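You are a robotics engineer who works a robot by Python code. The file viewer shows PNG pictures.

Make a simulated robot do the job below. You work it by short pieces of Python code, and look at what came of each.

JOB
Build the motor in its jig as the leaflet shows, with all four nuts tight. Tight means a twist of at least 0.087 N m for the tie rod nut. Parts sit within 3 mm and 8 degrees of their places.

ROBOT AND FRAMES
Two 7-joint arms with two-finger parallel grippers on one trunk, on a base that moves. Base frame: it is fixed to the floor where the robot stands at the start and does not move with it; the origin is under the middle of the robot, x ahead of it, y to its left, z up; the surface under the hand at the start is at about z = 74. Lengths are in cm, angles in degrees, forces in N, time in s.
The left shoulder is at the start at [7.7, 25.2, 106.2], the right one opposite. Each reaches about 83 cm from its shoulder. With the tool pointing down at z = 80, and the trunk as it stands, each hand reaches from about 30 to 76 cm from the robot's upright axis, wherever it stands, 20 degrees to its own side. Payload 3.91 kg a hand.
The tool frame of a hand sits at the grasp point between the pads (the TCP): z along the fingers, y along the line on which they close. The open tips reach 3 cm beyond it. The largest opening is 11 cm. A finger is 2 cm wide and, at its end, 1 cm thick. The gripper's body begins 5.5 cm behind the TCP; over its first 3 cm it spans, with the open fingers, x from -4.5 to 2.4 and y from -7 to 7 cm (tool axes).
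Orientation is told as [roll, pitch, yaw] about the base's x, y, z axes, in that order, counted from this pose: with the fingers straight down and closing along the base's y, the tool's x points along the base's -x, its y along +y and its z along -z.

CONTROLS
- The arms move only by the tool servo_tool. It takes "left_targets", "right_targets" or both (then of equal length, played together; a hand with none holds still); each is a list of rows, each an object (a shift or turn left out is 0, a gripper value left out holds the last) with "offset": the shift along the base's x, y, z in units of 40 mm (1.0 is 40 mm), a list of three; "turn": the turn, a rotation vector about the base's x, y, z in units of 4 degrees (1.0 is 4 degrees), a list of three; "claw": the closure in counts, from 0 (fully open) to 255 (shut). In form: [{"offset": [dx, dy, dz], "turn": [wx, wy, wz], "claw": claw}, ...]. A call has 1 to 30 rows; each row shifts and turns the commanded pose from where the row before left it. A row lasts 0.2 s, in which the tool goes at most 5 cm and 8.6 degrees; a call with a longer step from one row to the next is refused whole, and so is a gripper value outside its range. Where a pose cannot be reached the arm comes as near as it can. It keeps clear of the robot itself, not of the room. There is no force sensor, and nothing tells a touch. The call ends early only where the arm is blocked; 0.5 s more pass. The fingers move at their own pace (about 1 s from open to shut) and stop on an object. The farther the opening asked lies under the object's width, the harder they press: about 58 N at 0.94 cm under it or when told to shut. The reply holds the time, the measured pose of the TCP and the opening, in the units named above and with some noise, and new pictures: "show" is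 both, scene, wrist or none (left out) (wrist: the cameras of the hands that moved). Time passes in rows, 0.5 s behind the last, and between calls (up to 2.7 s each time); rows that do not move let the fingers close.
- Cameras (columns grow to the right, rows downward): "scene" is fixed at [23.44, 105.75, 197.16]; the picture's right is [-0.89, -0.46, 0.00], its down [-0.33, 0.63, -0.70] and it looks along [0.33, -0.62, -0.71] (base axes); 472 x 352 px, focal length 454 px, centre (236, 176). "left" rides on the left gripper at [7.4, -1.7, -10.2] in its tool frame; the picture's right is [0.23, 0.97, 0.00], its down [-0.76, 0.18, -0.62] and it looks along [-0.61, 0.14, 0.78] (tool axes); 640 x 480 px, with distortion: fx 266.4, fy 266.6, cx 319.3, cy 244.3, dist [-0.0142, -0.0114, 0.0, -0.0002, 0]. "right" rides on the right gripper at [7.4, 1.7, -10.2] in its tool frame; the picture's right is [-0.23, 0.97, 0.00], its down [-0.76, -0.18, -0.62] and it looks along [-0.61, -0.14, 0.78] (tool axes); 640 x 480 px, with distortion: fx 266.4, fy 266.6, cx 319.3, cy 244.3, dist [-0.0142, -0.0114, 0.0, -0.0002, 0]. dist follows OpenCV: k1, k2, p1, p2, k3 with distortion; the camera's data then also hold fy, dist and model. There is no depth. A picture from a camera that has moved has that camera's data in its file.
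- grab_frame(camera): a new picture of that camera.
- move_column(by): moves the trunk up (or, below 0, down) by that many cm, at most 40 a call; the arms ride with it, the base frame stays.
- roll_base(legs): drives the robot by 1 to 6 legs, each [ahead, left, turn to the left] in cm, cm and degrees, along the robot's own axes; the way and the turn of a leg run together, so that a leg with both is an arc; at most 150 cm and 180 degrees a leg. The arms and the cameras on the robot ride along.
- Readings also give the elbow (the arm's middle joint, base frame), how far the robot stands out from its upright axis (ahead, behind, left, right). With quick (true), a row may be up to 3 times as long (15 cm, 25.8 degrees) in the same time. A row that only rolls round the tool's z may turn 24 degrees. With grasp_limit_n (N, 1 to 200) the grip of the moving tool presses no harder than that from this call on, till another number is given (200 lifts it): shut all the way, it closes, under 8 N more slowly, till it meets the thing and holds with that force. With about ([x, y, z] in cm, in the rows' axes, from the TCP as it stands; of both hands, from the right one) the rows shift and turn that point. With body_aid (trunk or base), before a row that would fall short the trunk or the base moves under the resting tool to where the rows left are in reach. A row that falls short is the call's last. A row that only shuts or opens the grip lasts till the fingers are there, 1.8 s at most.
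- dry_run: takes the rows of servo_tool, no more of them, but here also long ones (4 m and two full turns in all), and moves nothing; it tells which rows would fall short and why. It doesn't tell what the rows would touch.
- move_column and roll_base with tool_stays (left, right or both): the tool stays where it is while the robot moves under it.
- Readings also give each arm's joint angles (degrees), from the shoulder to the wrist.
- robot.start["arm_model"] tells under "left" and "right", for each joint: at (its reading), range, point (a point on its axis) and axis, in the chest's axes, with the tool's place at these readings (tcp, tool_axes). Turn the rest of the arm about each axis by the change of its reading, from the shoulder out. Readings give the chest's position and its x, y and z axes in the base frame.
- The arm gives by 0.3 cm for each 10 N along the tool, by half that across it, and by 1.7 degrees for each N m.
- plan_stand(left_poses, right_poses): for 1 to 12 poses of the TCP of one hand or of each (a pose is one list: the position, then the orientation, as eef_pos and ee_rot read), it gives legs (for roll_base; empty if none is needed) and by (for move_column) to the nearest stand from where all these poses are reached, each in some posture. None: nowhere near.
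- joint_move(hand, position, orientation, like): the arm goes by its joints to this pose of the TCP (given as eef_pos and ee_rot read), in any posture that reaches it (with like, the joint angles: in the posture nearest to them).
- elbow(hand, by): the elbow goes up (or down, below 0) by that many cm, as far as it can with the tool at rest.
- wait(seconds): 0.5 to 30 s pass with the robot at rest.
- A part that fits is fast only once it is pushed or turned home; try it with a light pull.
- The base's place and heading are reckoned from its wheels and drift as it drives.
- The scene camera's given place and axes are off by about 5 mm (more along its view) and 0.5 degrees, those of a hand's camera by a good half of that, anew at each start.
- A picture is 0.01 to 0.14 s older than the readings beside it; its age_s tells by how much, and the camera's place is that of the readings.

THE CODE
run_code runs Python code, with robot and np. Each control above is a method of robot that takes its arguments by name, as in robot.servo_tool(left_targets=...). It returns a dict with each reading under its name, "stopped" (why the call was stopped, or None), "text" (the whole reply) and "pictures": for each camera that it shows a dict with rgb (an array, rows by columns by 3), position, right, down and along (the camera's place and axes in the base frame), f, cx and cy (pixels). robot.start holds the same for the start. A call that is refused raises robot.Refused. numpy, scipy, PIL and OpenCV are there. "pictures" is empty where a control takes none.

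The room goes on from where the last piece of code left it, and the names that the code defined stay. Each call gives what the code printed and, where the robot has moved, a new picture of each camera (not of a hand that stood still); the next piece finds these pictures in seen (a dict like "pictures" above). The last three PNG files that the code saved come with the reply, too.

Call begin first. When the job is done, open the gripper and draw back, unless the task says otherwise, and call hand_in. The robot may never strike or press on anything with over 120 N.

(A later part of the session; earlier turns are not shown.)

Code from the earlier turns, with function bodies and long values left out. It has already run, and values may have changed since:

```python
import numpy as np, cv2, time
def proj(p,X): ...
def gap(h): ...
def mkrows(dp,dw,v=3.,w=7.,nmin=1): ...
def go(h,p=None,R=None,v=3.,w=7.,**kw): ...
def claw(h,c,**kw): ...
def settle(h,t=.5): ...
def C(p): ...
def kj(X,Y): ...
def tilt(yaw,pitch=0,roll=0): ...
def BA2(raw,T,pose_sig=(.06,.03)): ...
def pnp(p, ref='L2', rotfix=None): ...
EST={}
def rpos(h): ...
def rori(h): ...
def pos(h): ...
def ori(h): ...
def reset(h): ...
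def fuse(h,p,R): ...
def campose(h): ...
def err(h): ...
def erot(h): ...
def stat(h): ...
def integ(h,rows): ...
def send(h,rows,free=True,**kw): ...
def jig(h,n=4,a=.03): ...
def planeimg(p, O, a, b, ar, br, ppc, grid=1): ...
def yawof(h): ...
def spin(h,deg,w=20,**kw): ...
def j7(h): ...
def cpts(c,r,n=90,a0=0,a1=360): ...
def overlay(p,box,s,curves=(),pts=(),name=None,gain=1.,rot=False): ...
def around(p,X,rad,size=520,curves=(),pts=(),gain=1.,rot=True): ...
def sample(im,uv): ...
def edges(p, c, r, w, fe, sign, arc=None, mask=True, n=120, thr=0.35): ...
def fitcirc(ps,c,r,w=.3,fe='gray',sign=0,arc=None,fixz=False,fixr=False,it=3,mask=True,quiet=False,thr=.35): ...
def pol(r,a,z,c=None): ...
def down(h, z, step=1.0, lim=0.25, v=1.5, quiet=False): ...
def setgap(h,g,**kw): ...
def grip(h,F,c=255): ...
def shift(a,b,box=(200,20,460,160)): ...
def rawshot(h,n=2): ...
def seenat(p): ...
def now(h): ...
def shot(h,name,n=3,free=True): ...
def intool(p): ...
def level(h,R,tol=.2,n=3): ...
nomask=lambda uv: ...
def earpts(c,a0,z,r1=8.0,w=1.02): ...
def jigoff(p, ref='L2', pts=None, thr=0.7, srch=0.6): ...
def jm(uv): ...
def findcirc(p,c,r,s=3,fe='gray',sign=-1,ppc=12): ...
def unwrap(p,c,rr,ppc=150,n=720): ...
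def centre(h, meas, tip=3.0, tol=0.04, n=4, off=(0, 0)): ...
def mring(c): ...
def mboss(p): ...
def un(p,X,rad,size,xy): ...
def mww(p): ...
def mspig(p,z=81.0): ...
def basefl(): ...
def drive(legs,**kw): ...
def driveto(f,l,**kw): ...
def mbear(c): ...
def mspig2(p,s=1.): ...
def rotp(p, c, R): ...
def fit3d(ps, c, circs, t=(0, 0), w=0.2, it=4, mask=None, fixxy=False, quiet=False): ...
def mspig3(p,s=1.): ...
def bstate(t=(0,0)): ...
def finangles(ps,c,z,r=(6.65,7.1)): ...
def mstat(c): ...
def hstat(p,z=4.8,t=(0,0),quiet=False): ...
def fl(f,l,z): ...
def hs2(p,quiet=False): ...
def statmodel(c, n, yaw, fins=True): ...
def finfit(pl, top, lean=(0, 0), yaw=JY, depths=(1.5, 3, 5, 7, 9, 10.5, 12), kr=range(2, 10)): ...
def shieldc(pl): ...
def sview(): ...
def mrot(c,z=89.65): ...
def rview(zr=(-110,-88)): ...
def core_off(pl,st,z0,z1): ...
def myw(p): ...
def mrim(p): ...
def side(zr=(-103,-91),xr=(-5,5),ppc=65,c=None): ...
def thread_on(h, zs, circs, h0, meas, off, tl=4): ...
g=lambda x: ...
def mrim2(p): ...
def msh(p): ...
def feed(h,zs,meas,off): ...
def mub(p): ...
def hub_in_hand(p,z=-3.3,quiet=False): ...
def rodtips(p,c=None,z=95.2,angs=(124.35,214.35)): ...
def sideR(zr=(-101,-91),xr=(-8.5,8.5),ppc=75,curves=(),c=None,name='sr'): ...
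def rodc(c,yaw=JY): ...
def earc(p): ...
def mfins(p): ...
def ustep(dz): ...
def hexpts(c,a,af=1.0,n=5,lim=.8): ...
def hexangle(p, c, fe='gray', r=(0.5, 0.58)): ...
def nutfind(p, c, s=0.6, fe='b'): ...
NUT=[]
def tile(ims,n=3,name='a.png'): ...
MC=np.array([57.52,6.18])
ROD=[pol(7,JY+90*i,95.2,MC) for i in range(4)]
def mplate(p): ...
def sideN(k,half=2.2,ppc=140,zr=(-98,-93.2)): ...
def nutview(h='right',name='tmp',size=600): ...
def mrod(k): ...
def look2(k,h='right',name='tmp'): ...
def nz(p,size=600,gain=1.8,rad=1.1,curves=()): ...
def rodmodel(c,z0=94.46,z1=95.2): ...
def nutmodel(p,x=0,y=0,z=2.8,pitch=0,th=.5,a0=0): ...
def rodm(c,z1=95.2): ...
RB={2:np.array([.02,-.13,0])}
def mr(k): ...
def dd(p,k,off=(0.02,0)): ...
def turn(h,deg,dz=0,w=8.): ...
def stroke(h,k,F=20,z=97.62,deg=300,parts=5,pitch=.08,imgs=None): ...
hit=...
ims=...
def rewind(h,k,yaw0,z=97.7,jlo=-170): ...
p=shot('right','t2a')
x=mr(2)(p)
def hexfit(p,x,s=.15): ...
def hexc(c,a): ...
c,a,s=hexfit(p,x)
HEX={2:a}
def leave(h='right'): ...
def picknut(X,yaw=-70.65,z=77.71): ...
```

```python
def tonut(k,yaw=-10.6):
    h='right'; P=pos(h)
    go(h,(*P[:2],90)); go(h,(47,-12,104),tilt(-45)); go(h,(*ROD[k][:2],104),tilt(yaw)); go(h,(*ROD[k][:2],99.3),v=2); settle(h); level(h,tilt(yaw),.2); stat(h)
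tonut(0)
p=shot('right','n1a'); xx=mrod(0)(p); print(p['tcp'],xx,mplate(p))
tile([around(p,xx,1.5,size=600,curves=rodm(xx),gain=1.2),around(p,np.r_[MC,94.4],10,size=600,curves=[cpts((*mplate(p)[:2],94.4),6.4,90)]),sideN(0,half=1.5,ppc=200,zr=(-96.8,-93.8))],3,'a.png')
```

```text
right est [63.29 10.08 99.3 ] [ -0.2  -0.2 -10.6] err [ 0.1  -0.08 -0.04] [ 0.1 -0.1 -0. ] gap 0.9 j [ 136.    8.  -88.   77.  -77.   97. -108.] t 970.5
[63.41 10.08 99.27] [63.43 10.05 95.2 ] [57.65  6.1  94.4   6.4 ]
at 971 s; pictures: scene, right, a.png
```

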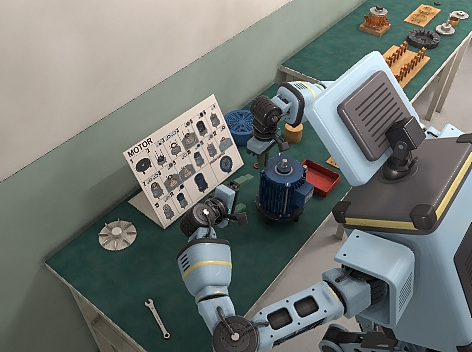

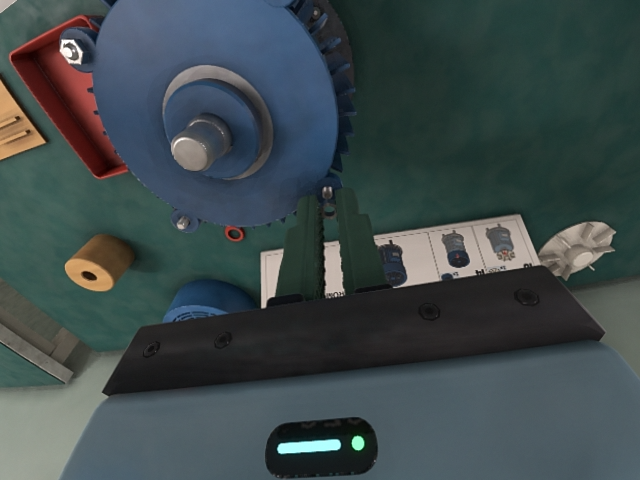

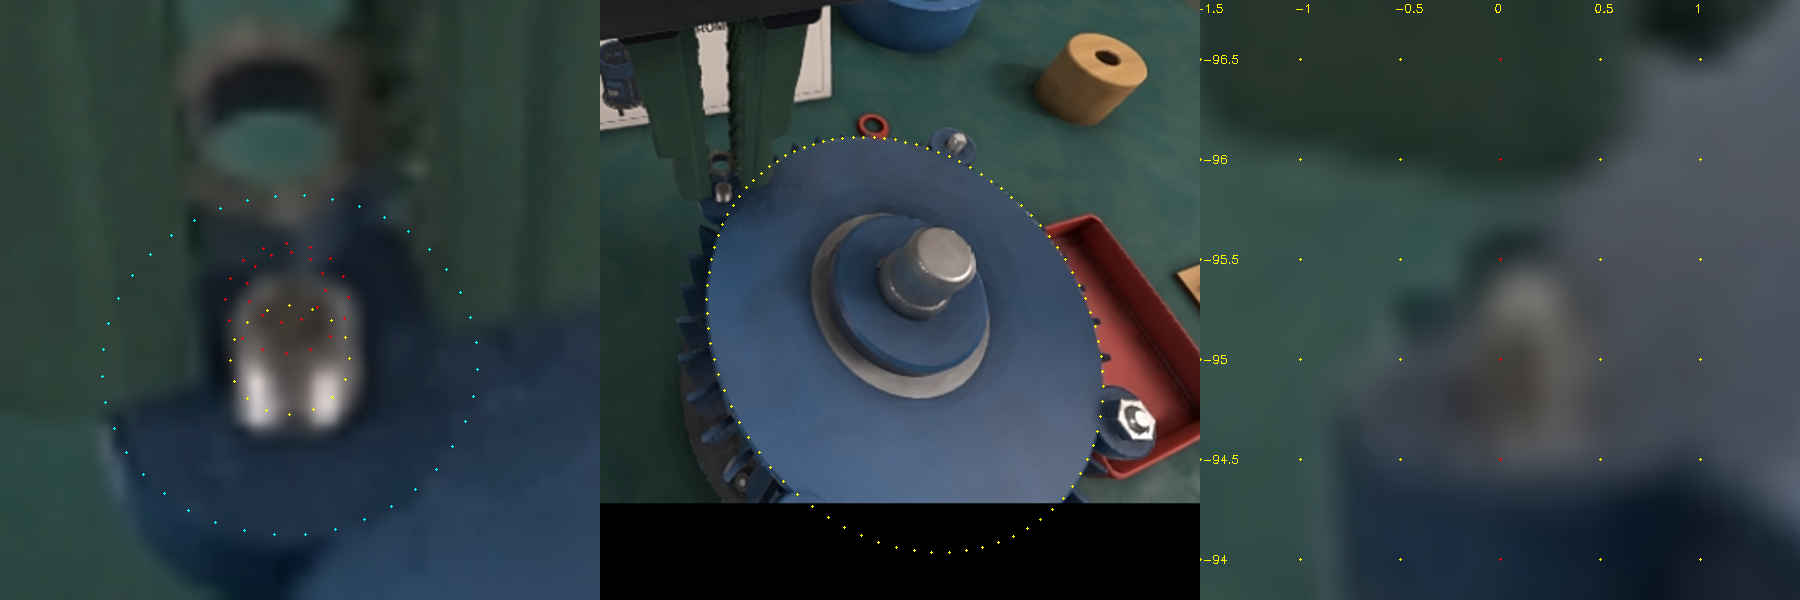

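```python
import cv2
from scipy.ndimage import map_coordinates
from scipy.optimize import minimize
def rodfit(p,x0):
    g=p['rgb'].astype(float); f=cv2.GaussianBlur(np.clip((g[...,0]+8)/(g[...,2]+8),.4,1.0),(0,0),.4)
    d=p['position'][:2]-x0[:2]; d/=np.linalg.norm(d); a0=np.degrees(np.arctan2(d[1],d[0]))
    def outl(c,dr):
        P=[pol(.3+dr,a0+a,94.46,c) for a in (-75,-50,-25,0,25,50,75)]
        P+=[pol(.3+dr,a0+s*90,z,c) for s in (-1,1) for z in (94.6,94.75,94.9,95.05)]
        P+=[pol(.28+dr,a0+180+a,95.12,c) for a in (-75,-50,-25,0,25,50,75)]
        return np.array(P)
    def sc(c):
        U=proj(p,np.vstack([outl(c,-.05),outl(c,.06)])); v=map_coordinates(f,[U[:,1],U[:,0]],order=1); n=len(v)//2
        return (v[:n]-v[n:]).mean()
    G=[(sc(x0[:2]+[dx,dy]),dx,dy) for dx in np.arange(-.3,.31,.03) for dy in np.arange(-.3,.31,.03)]
    G.sort(reverse=True); T=np.array(G[:5]); return np.r_[x0[:2]+T[:,1:].mean(0),95.2],T[0,0]
for n,k in (('n0d',2),('n1a',0)):
    q=C(n); x0=mrod(k)(q); x,s=rodfit(q,x0); print(n,(x-x0).round(3),s)
```

```text
n0d [-0.02 -0.11  0.  ] 0.23852506980894406
n1a [-0.14  0.02  0.  ] 0.28844461417229933
at 971 s; pictures: none, as the robot has not moved
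```

```python
def startnut(k,off=(0,0),zs=(98.35,98.2,98.05,97.95)):
    h='right'; B=[]
    for i in range(2):
        q=shot(h,'tmp'); x0=mrod(k)(q); x,s=rodfit(q,x0); B.append(x-x0)
    RB[k]=np.mean(B,0); print('bias',np.round(B,2)[:,:2].tolist(),s)
    ims=[]; g0=gap(h)
    d=dd(q,k,off); send(h,mkrows((*d,98.6-pos(h)[2]),(0,0,0),v=.5),free=False)
    p,x=centre(h,mr(k),tip=3.1,tol=.045,n=6,off=off)
    for z in zs:
        d=dd(p,k,off)
        send(h,mkrows((*(d*.6),z-pos(h)[2]),(0,0,0)),free=False)
        p=shot(h,'tmp',free=False); print(z,p['tcp'].round(2),'d',dd(p,k,off).round(2),err(h).round(2),erot(h).round(1),round(gap(h),2))
        ims.append(nz(p,size=460,gain=1.6,curves=nutmodel(p,x=off[0],z=2.57)))
        if abs(gap(h)-g0)>.025 or p['tcp'][2]-z>.15: break
    return ims
tile(startnut(0,(-.04,0)),4,'a.png')
```

```text
bias [[-0.14, 0.02], [-0.14, 0.02]] 0.28561939565676525
  tcp [63.19 10.07 98.59] [ -0.2  -0.2 -10.7] target [63.25 10.01 95.2 ] d [ 0.01 -0.05]
  tcp [63.21 10.12 98.54] [ -0.1  -0.1 -10.6] target [63.21 10.15 95.2 ] d [-0.04  0.05]
  tcp [63.15 10.18 98.59] [ -0.1  -0.1 -10.7] target [63.21 10.12 95.2 ] d [ 0.01 -0.04]
98.35 [63.27 10.06 98.37] d [-0.06  0.06] [ 0.13 -0.05  0.08] [ 0.1 -0.1 -0. ] 0.9
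98.2 [63.01 10.11 98.16] d [0.07 0.03] [-0.07 -0.07  0.02] [ 0.1 -0.1 -0. ] 0.9
98.05 [63.1  10.09 98.08] d [0.04 0.08] [-0.   -0.2   0.02] [ 0.1 -0.1 -0.1] 0.9
97.95 [63.09 10.1  98.08] d [0.04 0.07] [-0.03 -0.23  0.12] [ 0.1 -0.1 -0.1] 0.9
at 974 s; pictures: scene, right, a.png
```

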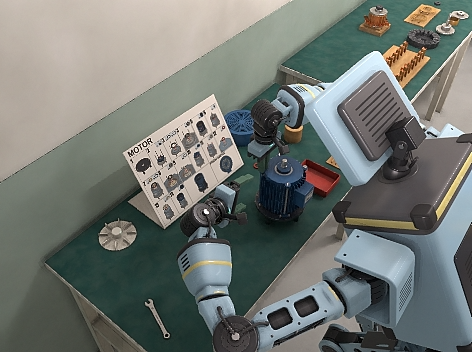

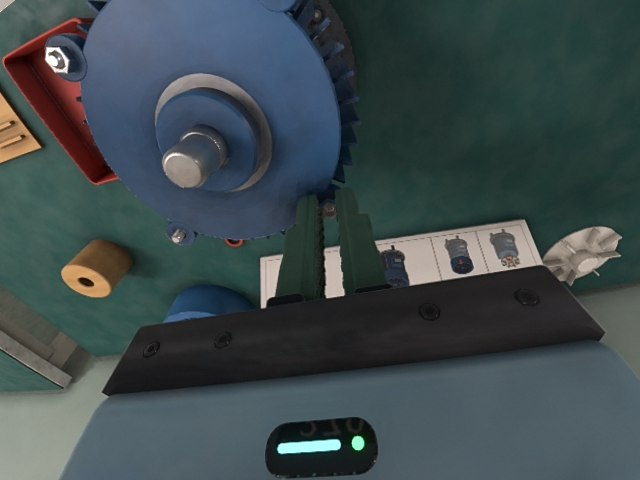

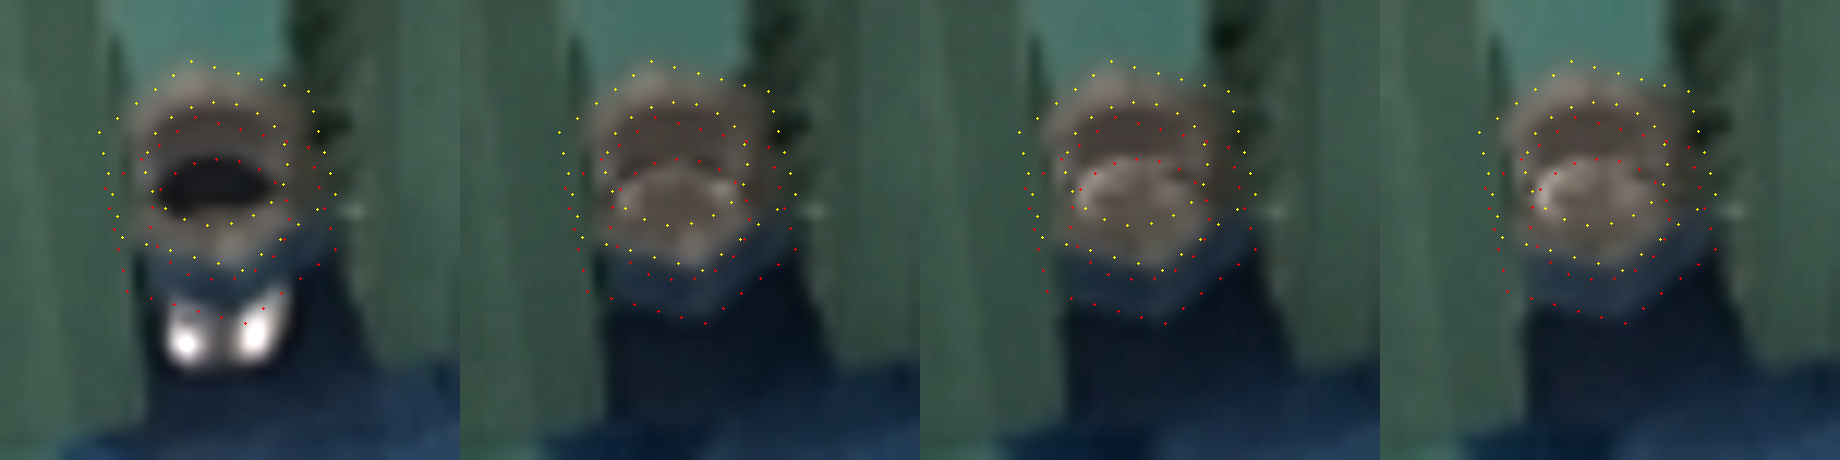

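```python
def firstturn(k,deg=240):
    h='right'
    p=shot(h,'tmp',free=False); e=p['tcp']-pos(h); send(h,mkrows((e[0]*.7,e[1]*.7,0),(0,0,0)),free=False)
    ims=[]
    for i in range(2):
        turn(h,-deg/2,-.08*deg/720); p=shot(h,'tmp',free=False); print(p['tcp'].round(2)); ims.append(nz(p,size=460,gain=1.3,rad=1.3))
    z0=p['tcp'][2]; c0=pos(h)[2]
    send(h,mkrows((0,0,z0+.28-c0),(0,0,0)),free=False); p=shot(h,'tmp',free=False); print('pull: cmd',pos(h)[2].round(2),'z',p['tcp'][2].round(2),'from',round(z0,2),gap(h))
    ims.append(nz(p,size=460,gain=1.3,rad=1.3))
    send(h,mkrows((0,0,-.28),(0,0,0)),free=False)
    return ims
tile(firstturn(0),3,'a.png')
```

```text
turned -120.0 est [63.11 10.14 97.92] err [0.18 0.06 0.2 ] [ 0.1 -0.3  0.2] gap 0.9 j7 10
[63.29 10.23 98.07]
turned -120.0 est [63.11 10.14 97.9 ] err [ 0.17 -0.24  0.1 ] [-0.3 -0.2  0.1] gap 0.9 j7 127
[63.2  10.   97.97]
pull: cmd 98.25 z 97.98 from 97.97 0.9
at 982 s; pictures: scene, right, a.png
```

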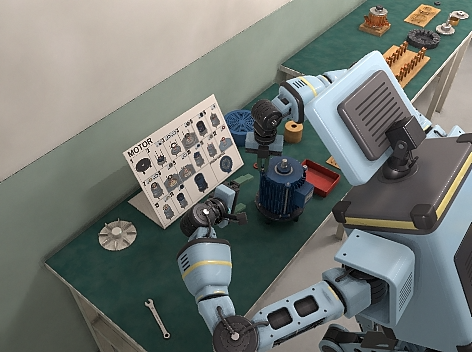

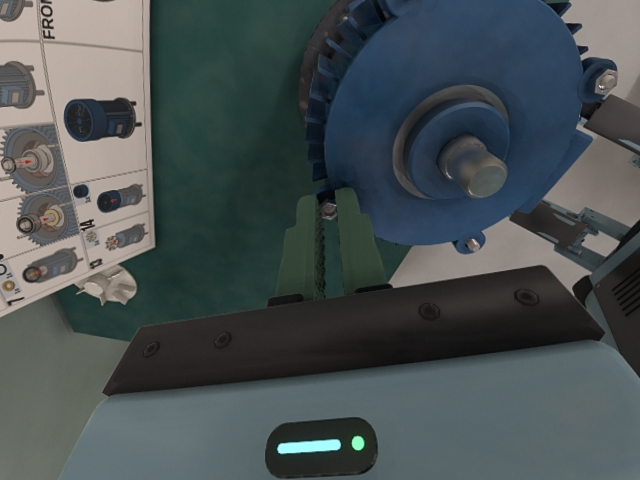

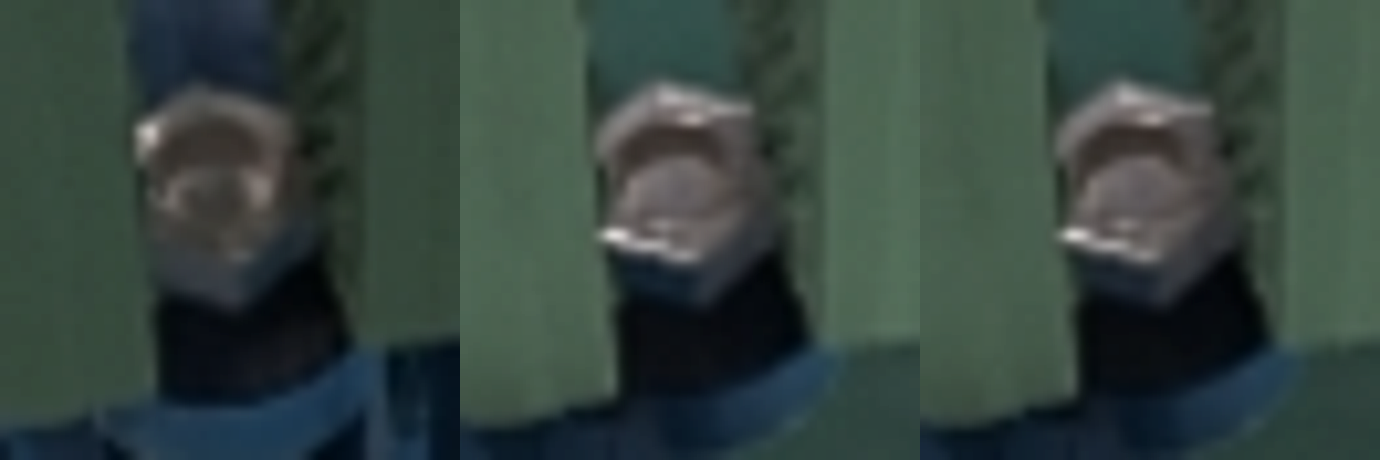

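```python
def rundown(k,nmax=9,deg=240,y0=-10.6):
    h='right'; ims=[]
    for i in range(nmax):
        rewind(h,k,y0,z=97.62,jlo=-170)
        if i%3==0:
            p=shot(h,'tmp'); ims.append(nz(p,size=380,gain=1.2,rad=1.4))
        hit=stroke(h,k,deg=deg,parts=2 if i<4 else 6,pitch=.1,z=97.68 if i<4 else 97.6)
        if hit: break
    print('strokes',i+1,'yaw',yawof(h))
    rewind(h,k,y0,z=97.7)
    p=shot(h,'t%d'%k); x=mr(k)(p); x[2]=94.98; c,a,s=hexfit(p,x); HEX[k]=a; print('hex',(c-x).round(2),round(a,1),round(s,2))
    ims+=[around(p,x,1.4,size=380,gain=1.2,curves=[hexc(c,a)]),sideN(k,half=1.5,ppc=125,zr=(-96.5,-93.5))]
    return ims
tile(rundown(0),5,'a.png')
```

```text
stroke d [-0.01 -0.05] z 97.68 -> 97.56 gap0 0.92 ['0.92/-0.5', '0.92/-0.7'] 
stroke d [ 0.   -0.02] z 97.69 -> 97.68 gap0 0.93 ['0.93/-0.3', '0.93/-0.5'] 
stroke d [-0.07  0.02] z 97.66 -> 97.71 gap0 0.98 ['0.98/0.3', '0.98/-0.2'] 
stroke d [ 0.04 -0.05] z 97.67 -> 97.65 gap0 0.9 ['0.90/0.2', '0.90/0.3'] 
stroke d [0.02 0.05] z 97.6 -> 97.51 gap0 0.91 ['0.91/-0.3', '0.91/-0.2', '0.91/-0.4', '0.91/-0.3', '0.91/-0.5', '0.91/-0.3'] 
stroke d [ 0.02 -0.03] z 97.63 -> 97.46 gap0 0.95 ['0.95/-0.2', '0.95/-0.2', '0.95/-0.3', '0.95/-0.2', '0.95/-0.1', '0.95/-0.2'] 
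stroke d [ 0.02 -0.01] z 97.57 -> 97.48 gap0 0.94 ['0.94/-0.1', '0.94/-0.5', '0.94/-0.1', '0.95/-0.0', '1.01/-0.2'] HIT
strokes 7 yaw 149.39998849200404
hex [ 0.05 -0.02  0.  ] 43.1 0.74
at 1089 s; pictures: scene, right, a.png
```

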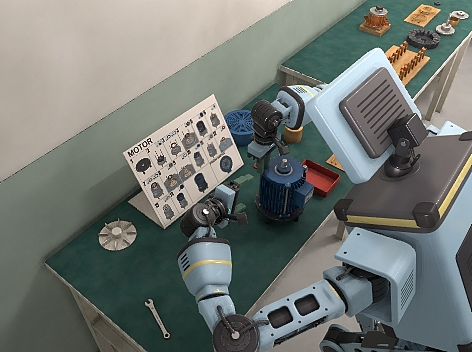

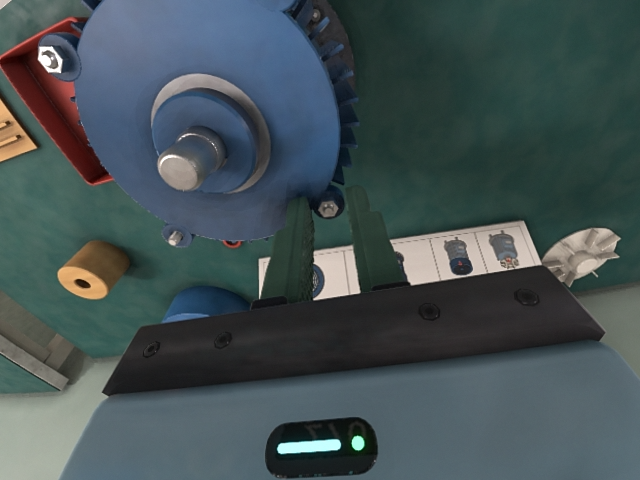

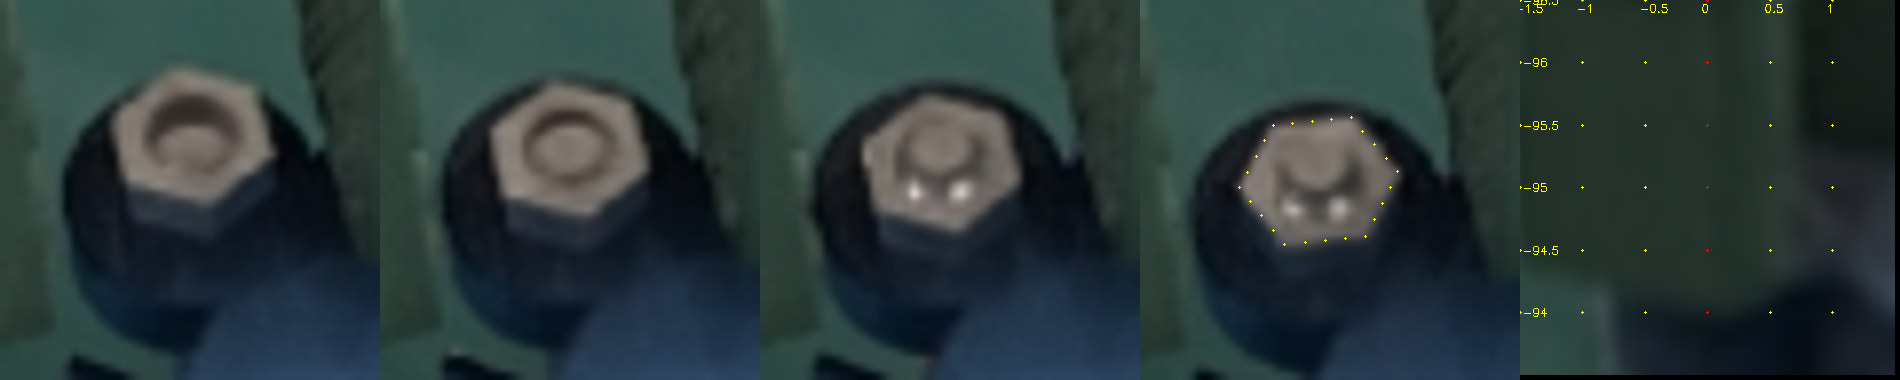

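```python
leave()
tile(picknut(NUT[2]),3,'a.png')
```

```text
j7 -108.9 -10.599937138833328
  tcp [ 41.68 -36.03  78.94] [  0.    0.1 -70.7] target [ 41.75 -36.02  75.15] d [0.07 0.01]
hex (np.float64(20.30262500350363), np.float64(10.10867819558799))
[ 41.63 -36.08  77.88] in tool [-0.05  0.24  2.73]
[ 41.81 -36.12  77.69] in tool [0.07 0.01 2.54]
[ 41.74 -36.08  77.73] in tool [-0.04  0.02  2.58]
grip gap 0.89
at 1105 s; pictures: scene, right, a.png
```

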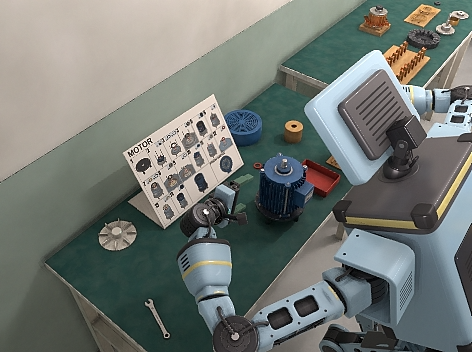

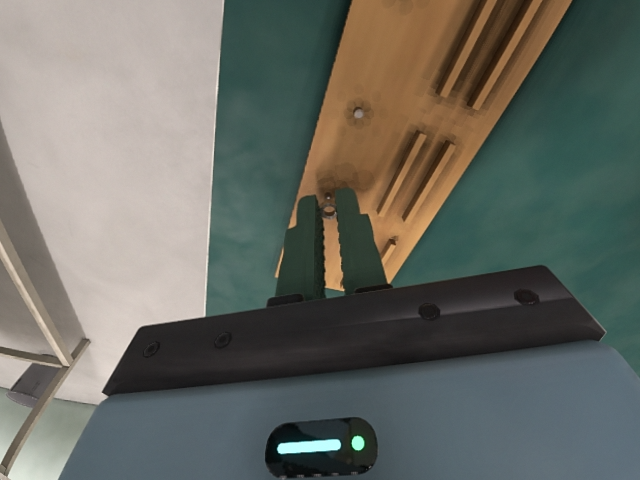

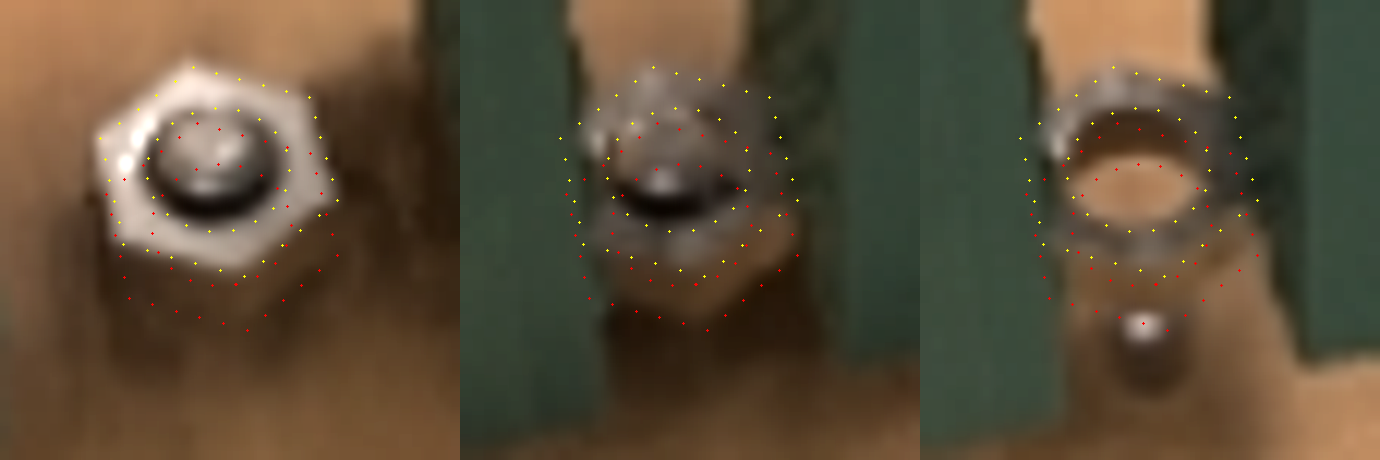

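```python
tonut(1)
p=shot('right','n2a'); x0=mrod(1)(p); xx,s=rodfit(p,x0); print(p['tcp'],xx,(xx-x0).round(2),s)
tile([around(p,xx,1.5,size=600,curves=rodm(xx),gain=1.2),around(p,np.r_[MC,94.4],10,size=600,curves=[cpts((*mplate(p)[:2],94.4),6.4,90)]),sideN(1,half=1.5,ppc=200,zr=(-96.8,-93.8))],3,'a.png')
```

```text
right est [53.56 11.88 99.27] [ -0.1   0.3 -10.5] err [ 0.06  0.15 -0.01] [ 0.  0. -0.] gap 0.89 j [137.  12. -84. 100. -74.  96. -90.] t 1114.5
[53.62 12.03 99.27] [53.5  11.97 95.2 ] [-0.06 -0.06  0.  ] 0.2513134485154038
at 1115 s; pictures: scene, right, a.png
```

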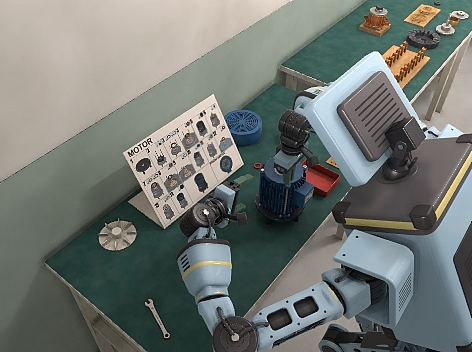

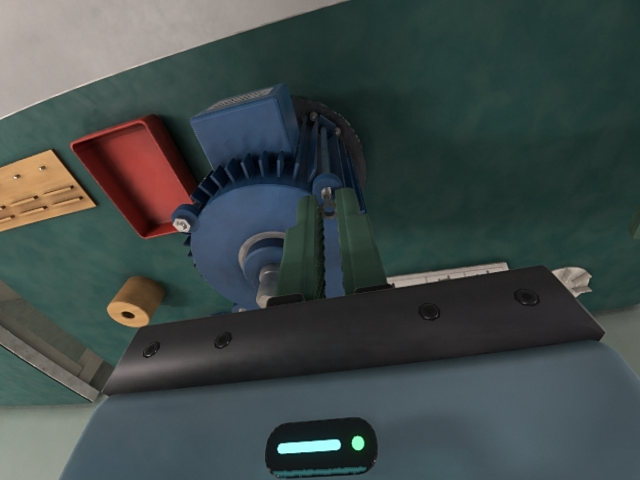

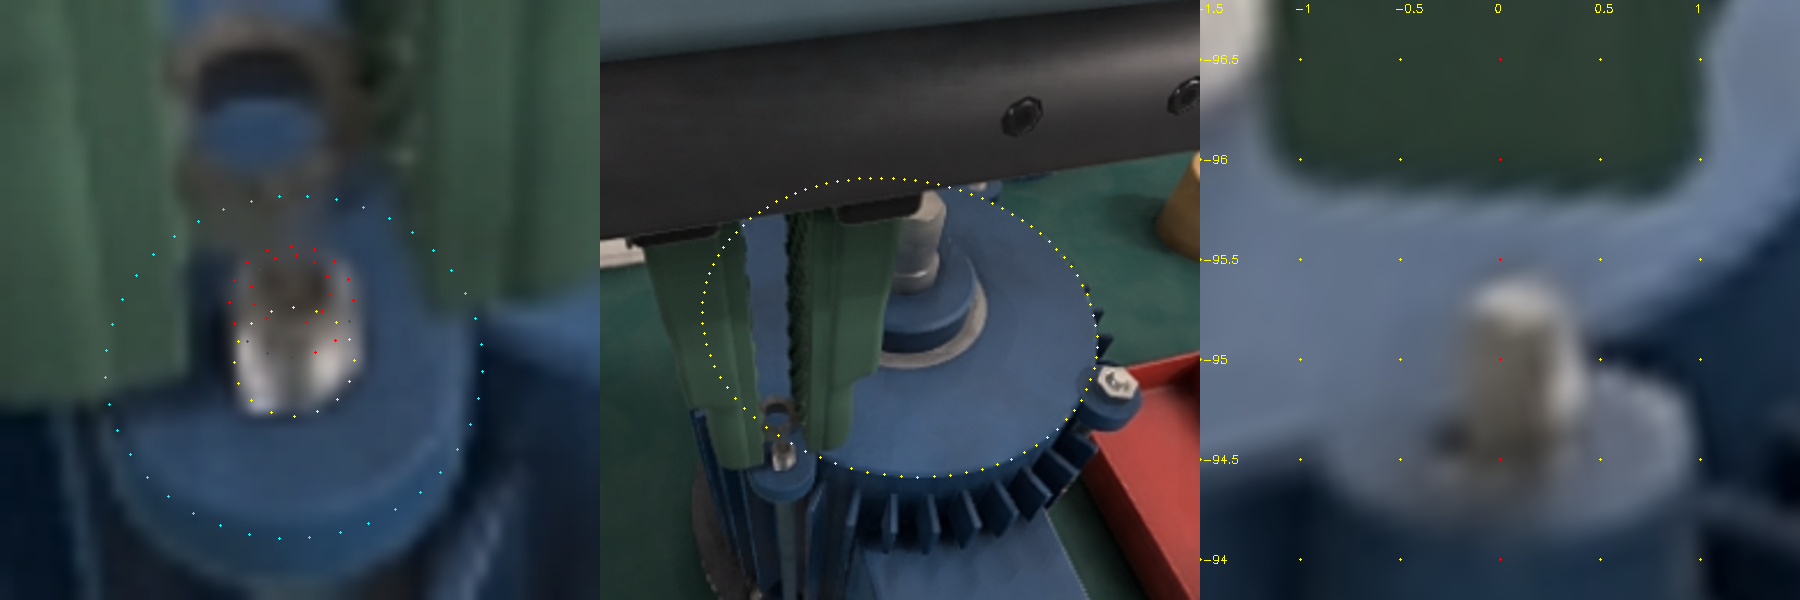

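```python
tile(startnut(1,(-.04,0)),4,'a.png')
```

```text
bias [[-0.07, -0.05], [-0.06, -0.06]] 0.2516914891565255
  tcp [53.41 11.92 98.74] [ -0.1   0.  -10.5] target [53.54 11.89 95.2 ] d [ 0.1  -0.01]
  tcp [53.5  11.88 98.64] [ -0.2   0.1 -10.5] target [53.45 11.92 95.2 ] d [-0.08  0.06]
  tcp [53.41 11.96 98.73] [ -0.1   0.  -10.5] target [53.5  11.83 95.2 ] d [ 0.06 -0.12]
  tcp [53.49 11.84 98.68] [ -0.1   0.1 -10.5] target [53.5  11.88 95.2 ] d [-0.03  0.05]
  tcp [53.56 11.95 98.62] [ -0.2   0.1 -10.5] target [53.6  11.96 95.2 ] d [0.01 0.01]
98.35 [53.44 11.99 98.42] d [0.08 0.03] [-0.07  0.09  0.1 ] [-0.1 -0.2 -0. ] 0.89
98.2 [53.48 11.93 98.19] d [-0.01 -0.01] [-0.14 -0.06 -0.09] [-0.1 -0.2 -0. ] 0.89
98.05 [53.45 11.87 98.14] d [0.01 0.  ] [-0.19 -0.1   0.09] [-0.1 -0.2 -0. ] 0.89
97.95 [53.44 11.87 98.14] d [0.02 0.  ] [-0.21 -0.1   0.19] [-0.1 -0.2 -0. ] 0.89
at 1120 s; pictures: scene, right, a.png
```

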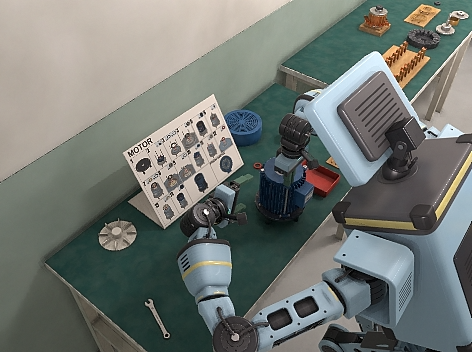

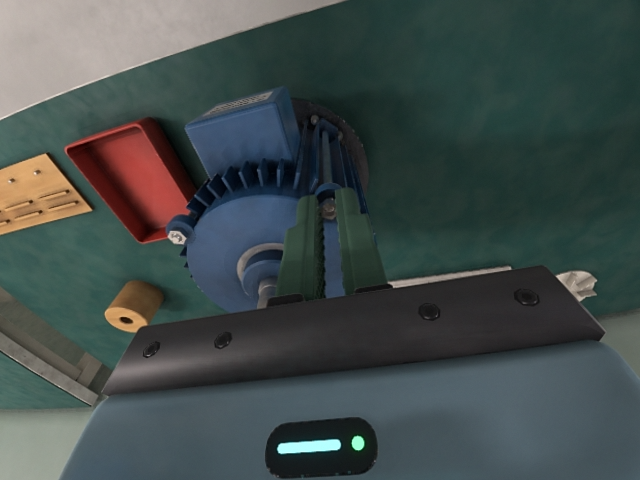

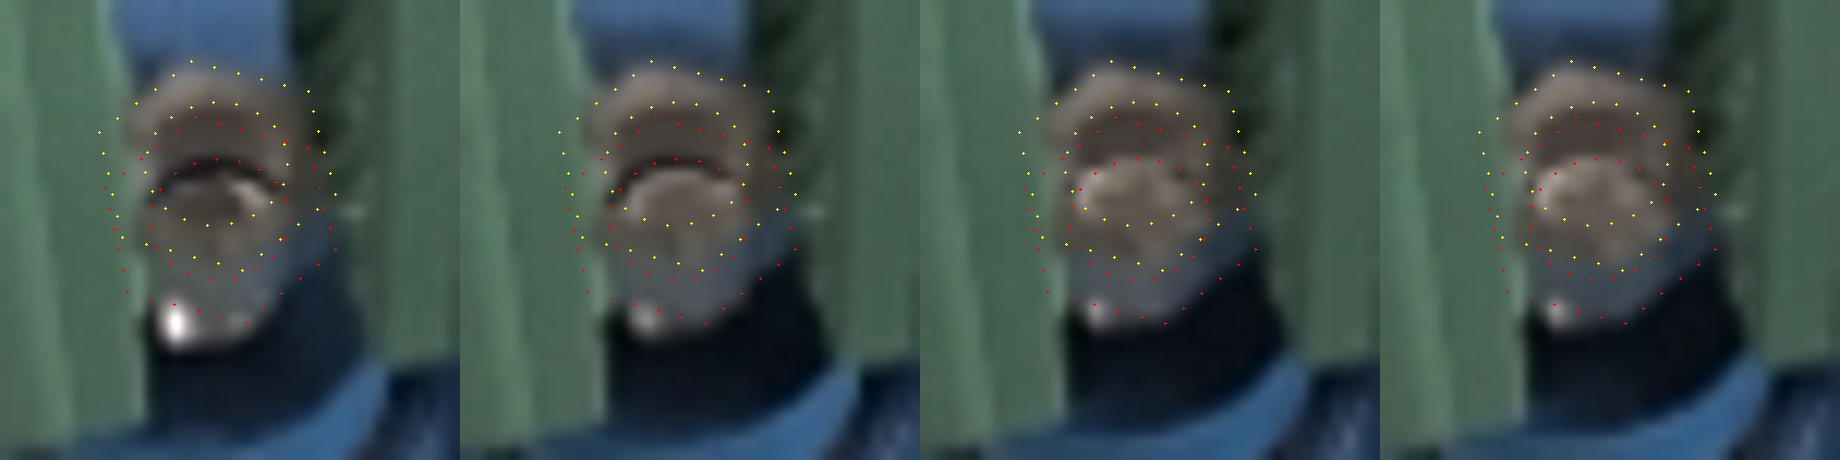

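```python
tile(firstturn(1),3,'a.png')
```

```text
turned -120.0 est [53.48 11.88 97.92] err [0.14 0.14 0.07] [ 0.  -0.5  0.1] gap 0.89 j7 28
[53.6  12.   97.98]
turned -120.0 est [53.48 11.88 97.9 ] err [ 0.04 -0.09  0.06] [ 0.1 -0.3 -0.1] gap 0.89 j7 144
[53.5  11.85 97.94]
pull: cmd 98.22 z 97.98 from 97.94 0.89
at 1127 s; pictures: scene, right, a.png
```

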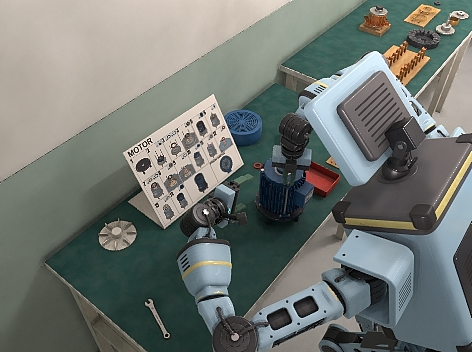

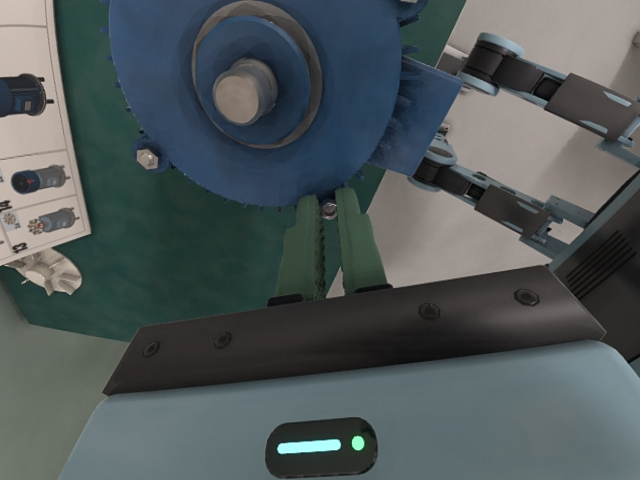

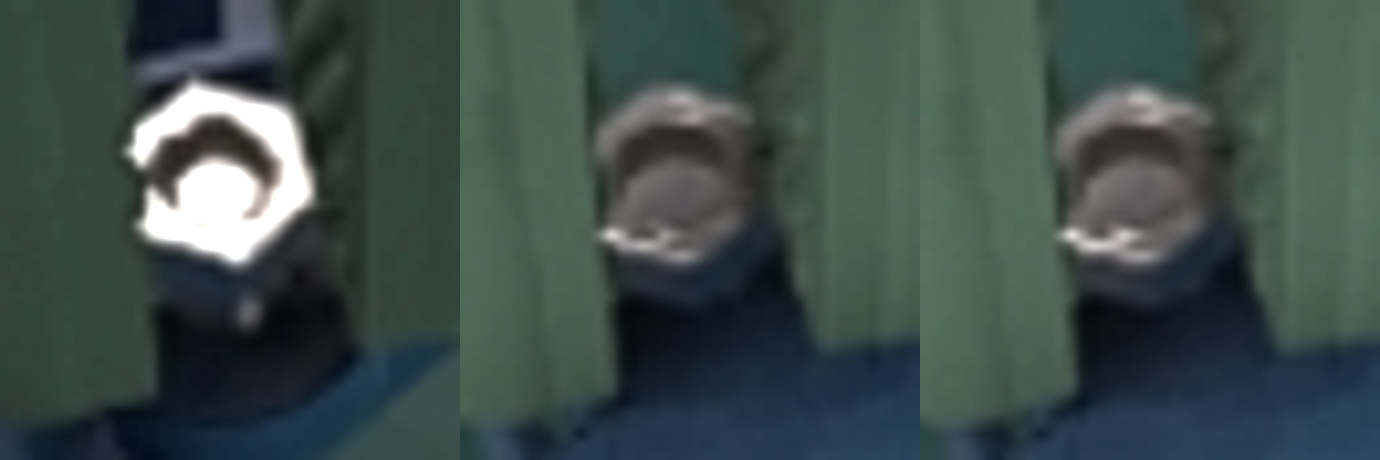

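```python
tile(rundown(1),5,'a.png')
```

```text
stroke d [-0.03  0.04] z 97.63 -> 97.56 gap0 0.95 ['0.95/0.0', '0.95/0.2'] 
stroke d [-0.01  0.02] z 97.71 -> 97.65 gap0 0.92 ['0.92/-0.3', '0.92/0.1'] 
stroke d [-0.01 -0.03] z 97.68 -> 97.63 gap0 0.94 ['0.94/-0.6', '0.94/-0.5'] 
stroke d [-0.04 -0.  ] z 97.63 -> 97.66 gap0 0.94 ['0.94/-0.6', '0.94/-0.3'] 
stroke d [ 0.01 -0.02] z 97.55 -> 97.53 gap0 0.94 ['0.94/-0.5', '0.94/0.0', '0.94/-0.2', '0.94/-0.4', '0.94/-0.2', '0.94/-0.4'] 
stroke d [-0.03  0.03] z 97.6 -> 97.57 gap0 0.93 ['0.96/0.1', '0.90/-0.2', '0.91/-0.2', '0.91/0.1', '0.91/-0.0', '0.91/-0.2'] 
stroke d [-0.01  0.05] z 97.55 -> 97.62 gap0 0.93 ['0.93/0.0', '0.93/-0.2', '0.93/-0.2', '1.00/-0.1'] HIT
strokes 7 yaw -170.64085642505214
hex [0.06 0.02 0.  ] 51.2 0.71
at 1241 s; pictures: scene, right, a.png
```

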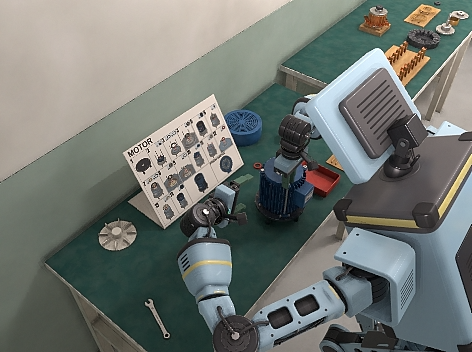

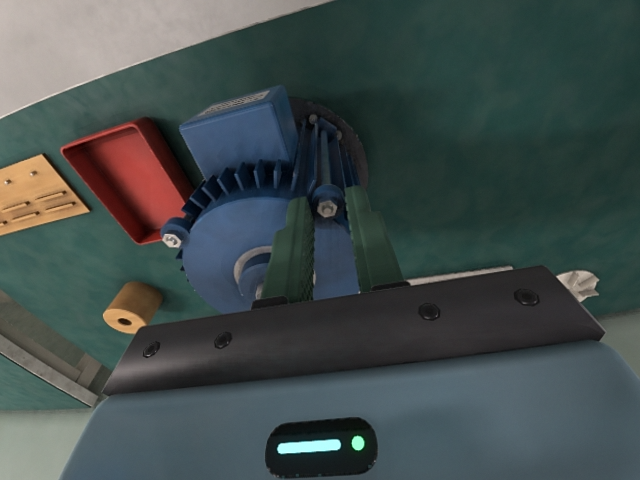

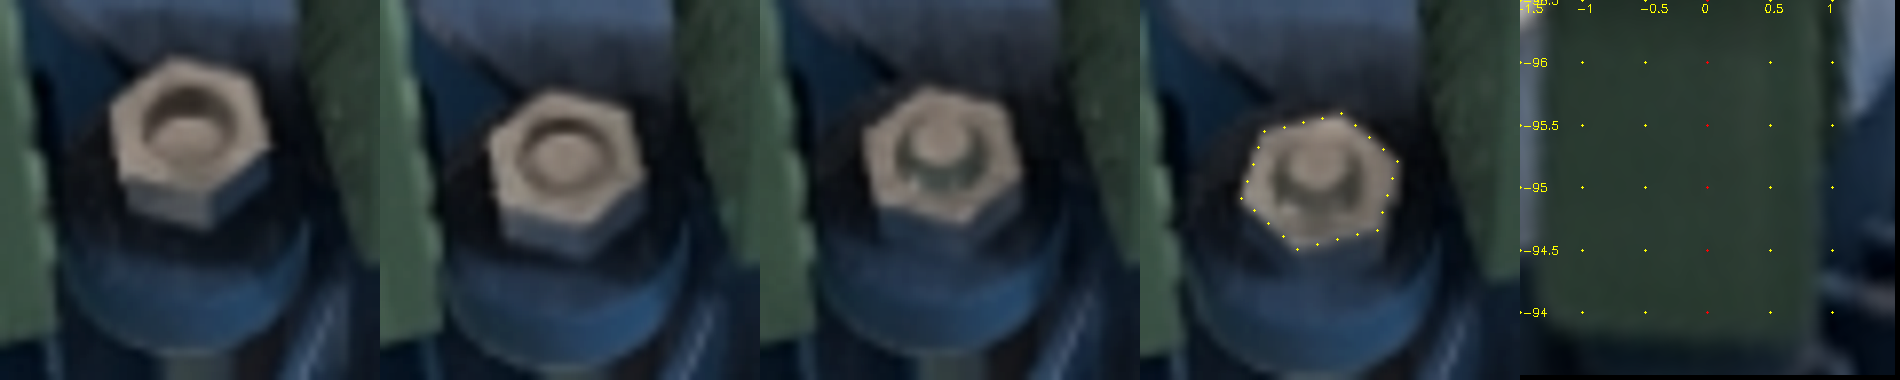

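```python
leave()
tile(picknut(NUT[3]),3,'a.png')
```

```text
j7 -90.7 -10.672388549640937
big error [-0.16 -0.16 -0.43] [-0.03 -0.22  0.05]
  tcp [ 40.85 -40.87  79.05] [  0.2  -0.1 -70.5] target [ 40.86 -40.93  75.15] d [ 0.   -0.06]
hex (np.float64(19.23737724232035), np.float64(9.514355986924919))
[ 40.8  -40.9   77.84] in tool [-0.06 -0.07  2.69]
[ 40.83 -41.12  77.74] in tool [0.04 0.07 2.59]
[ 40.84 -41.09  77.73] in tool [0.04 0.06 2.58]
[ 40.92 -40.93  77.67] in tool [-0.01 -0.07  2.52]
[ 40.79 -40.96  77.68] in tool [-0.1   0.06  2.53]
[ 40.97 -41.05  77.71] in tool [ 0.06 -0.05  2.56]
[ 40.8  -41.04  77.69] in tool [-0.01  0.05  2.54]
grip gap 0.9
at 1258 s; pictures: scene, right, a.png
```

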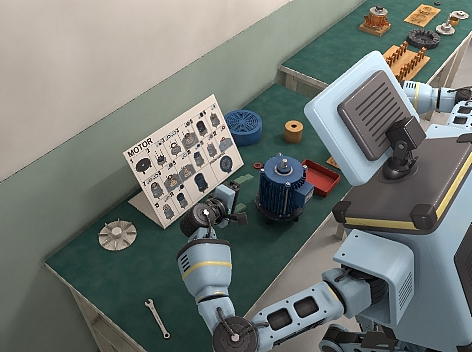

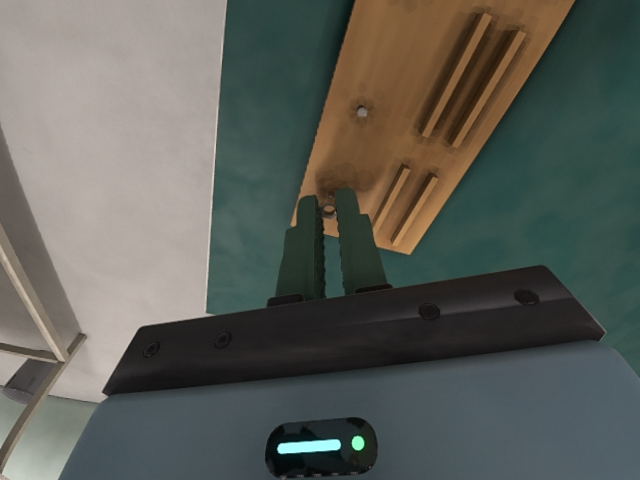

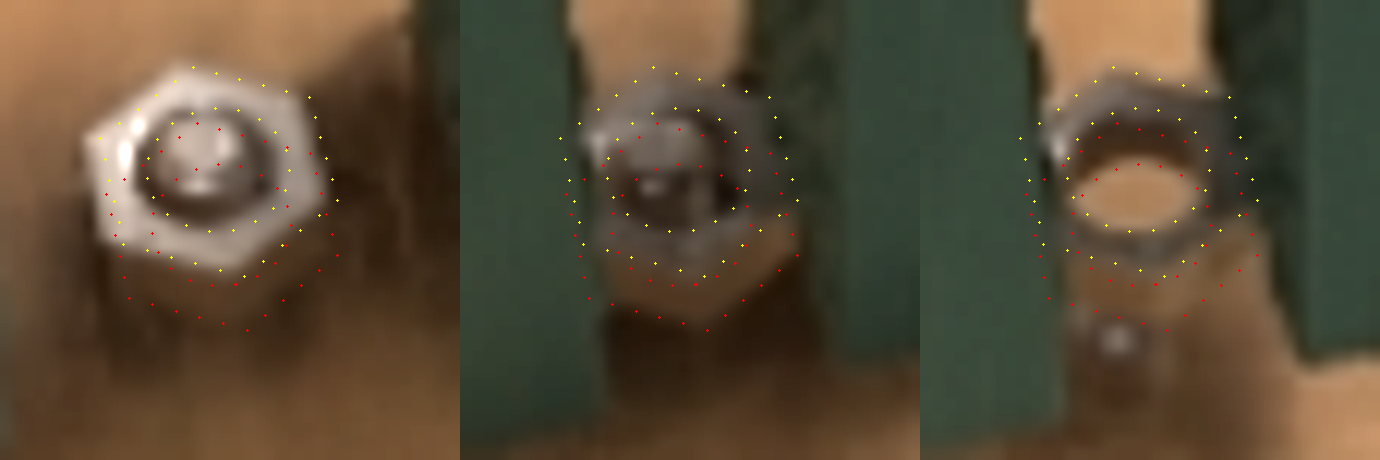

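```python
tonut(3)
p=shot('right','n3a'); x0=mrod(3)(p); xx,s=rodfit(p,x0); print(p['tcp'],xx,(xx-x0).round(2),s)
tile([around(p,xx,1.5,size=600,curves=rodm(xx),gain=1.2),around(p,np.r_[MC,94.4],10,size=600,curves=[cpts((*mplate(p)[:2],94.4),6.4,90)]),sideN(3,half=1.5,ppc=200,zr=(-96.8,-93.8))],3,'a.png')
```

```text
right est [61.55  0.34 99.3 ] [ -0.2   0.  -10.8] err [0.14 0.08 0.01] [ 0.1  0.1 -0. ] gap 0.9 j [ 136.   24.  -88.   90.  -77.   98. -112.] t 1266.8
[61.65  0.37 99.31] [61.39  0.44 95.2 ] [-0.11 -0.01  0.  ] 0.22666678500401805
at 1267 s; pictures: scene, right, a.png
```

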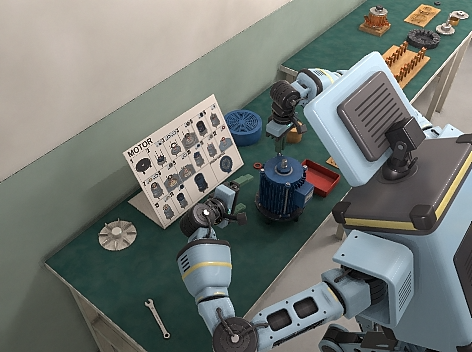

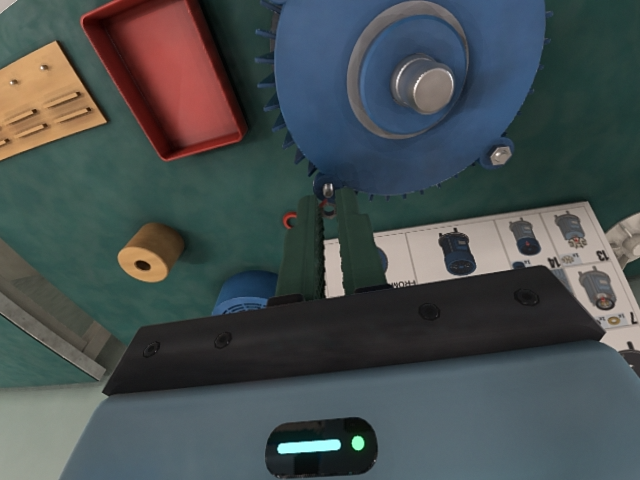

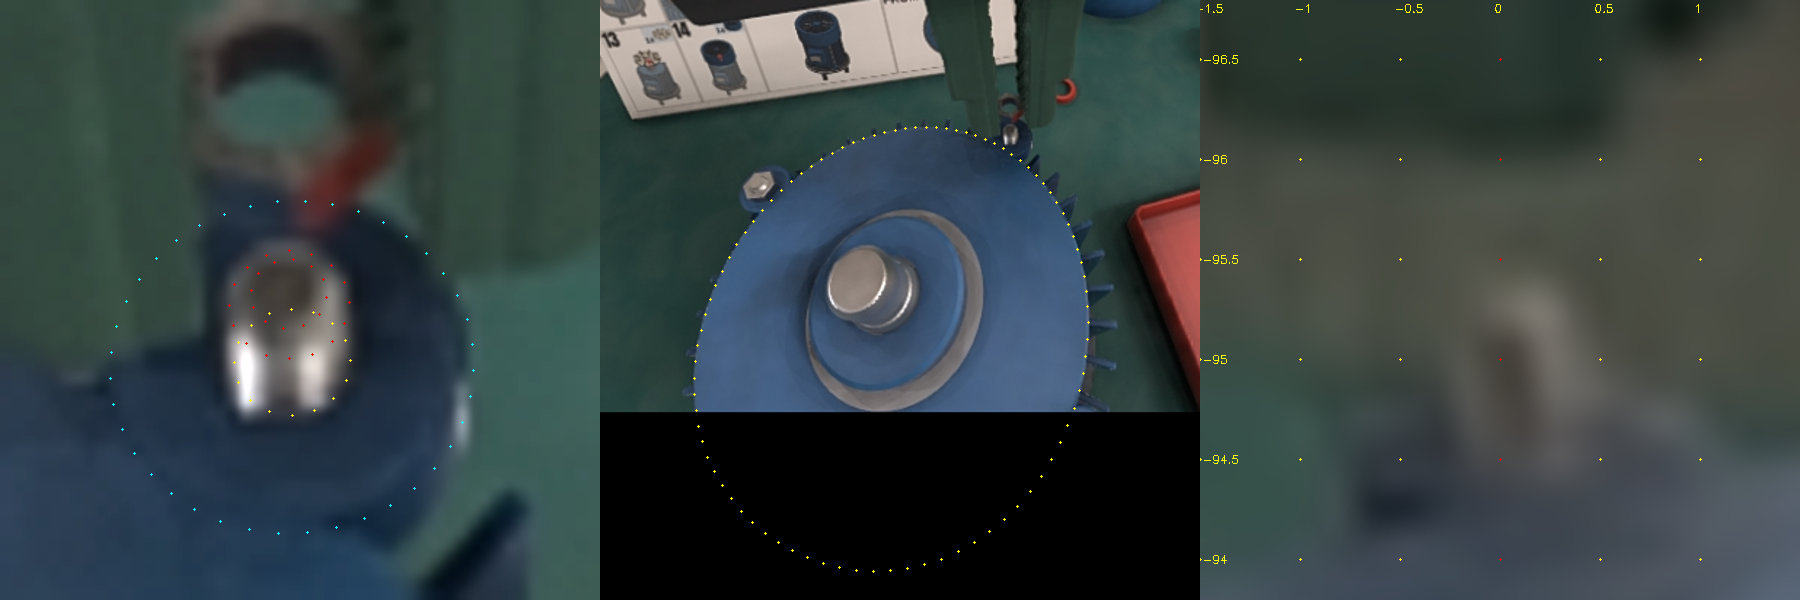

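```python
tile(startnut(3,(0,0)),4,'a.png')
```

```text
bias [[-0.1, 0.01], [-0.1, 0.01]] 0.22251747279743125
  tcp [61.37  0.42 98.65] [ -0.1  -0.  -10.7] target [61.4   0.46 95.2 ] d [0.03 0.05]
  tcp [61.38  0.42 98.65] [ -0.1  -0.  -10.7] target [61.39  0.47 95.2 ] d [0.01 0.06]
  tcp [61.35  0.52 98.66] [ -0.1   0.  -10.7] target [61.42  0.5  95.2 ] d [ 0.07 -0.02]
  tcp [61.43  0.52 98.62] [ -0.1  -0.  -10.7] target [61.38  0.43 95.2 ] d [-0.05 -0.08]
  tcp [61.38  0.51 98.67] [ -0.1   0.1 -10.7] target [61.46  0.46 95.2 ] d [ 0.09 -0.04]
  tcp [61.54  0.45 98.69] [ -0.2  -0.  -10.8] target [61.48  0.49 95.2 ] d [-0.07  0.05]
98.35 [61.49  0.38 98.36] d [-0.1   0.05] [ 0.04 -0.1   0.01] [0.1 0.1 0.1] 0.9
98.2 [61.47  0.42 98.28] d [-0.03  0.  ] [ 0.01 -0.13  0.02] [0.1 0.1 0.1] 0.91
98.05 [61.37  0.42 98.11] d [-0.02  0.  ] [-0.02 -0.1   0.1 ] [0.1 0.1 0.1] 0.9
97.95 [61.37  0.43 98.11] d [-0.01 -0.  ] [-0.01 -0.1   0.19] [0.1 0.1 0.1] 0.9
at 1271 s; pictures: scene, right, a.png
```

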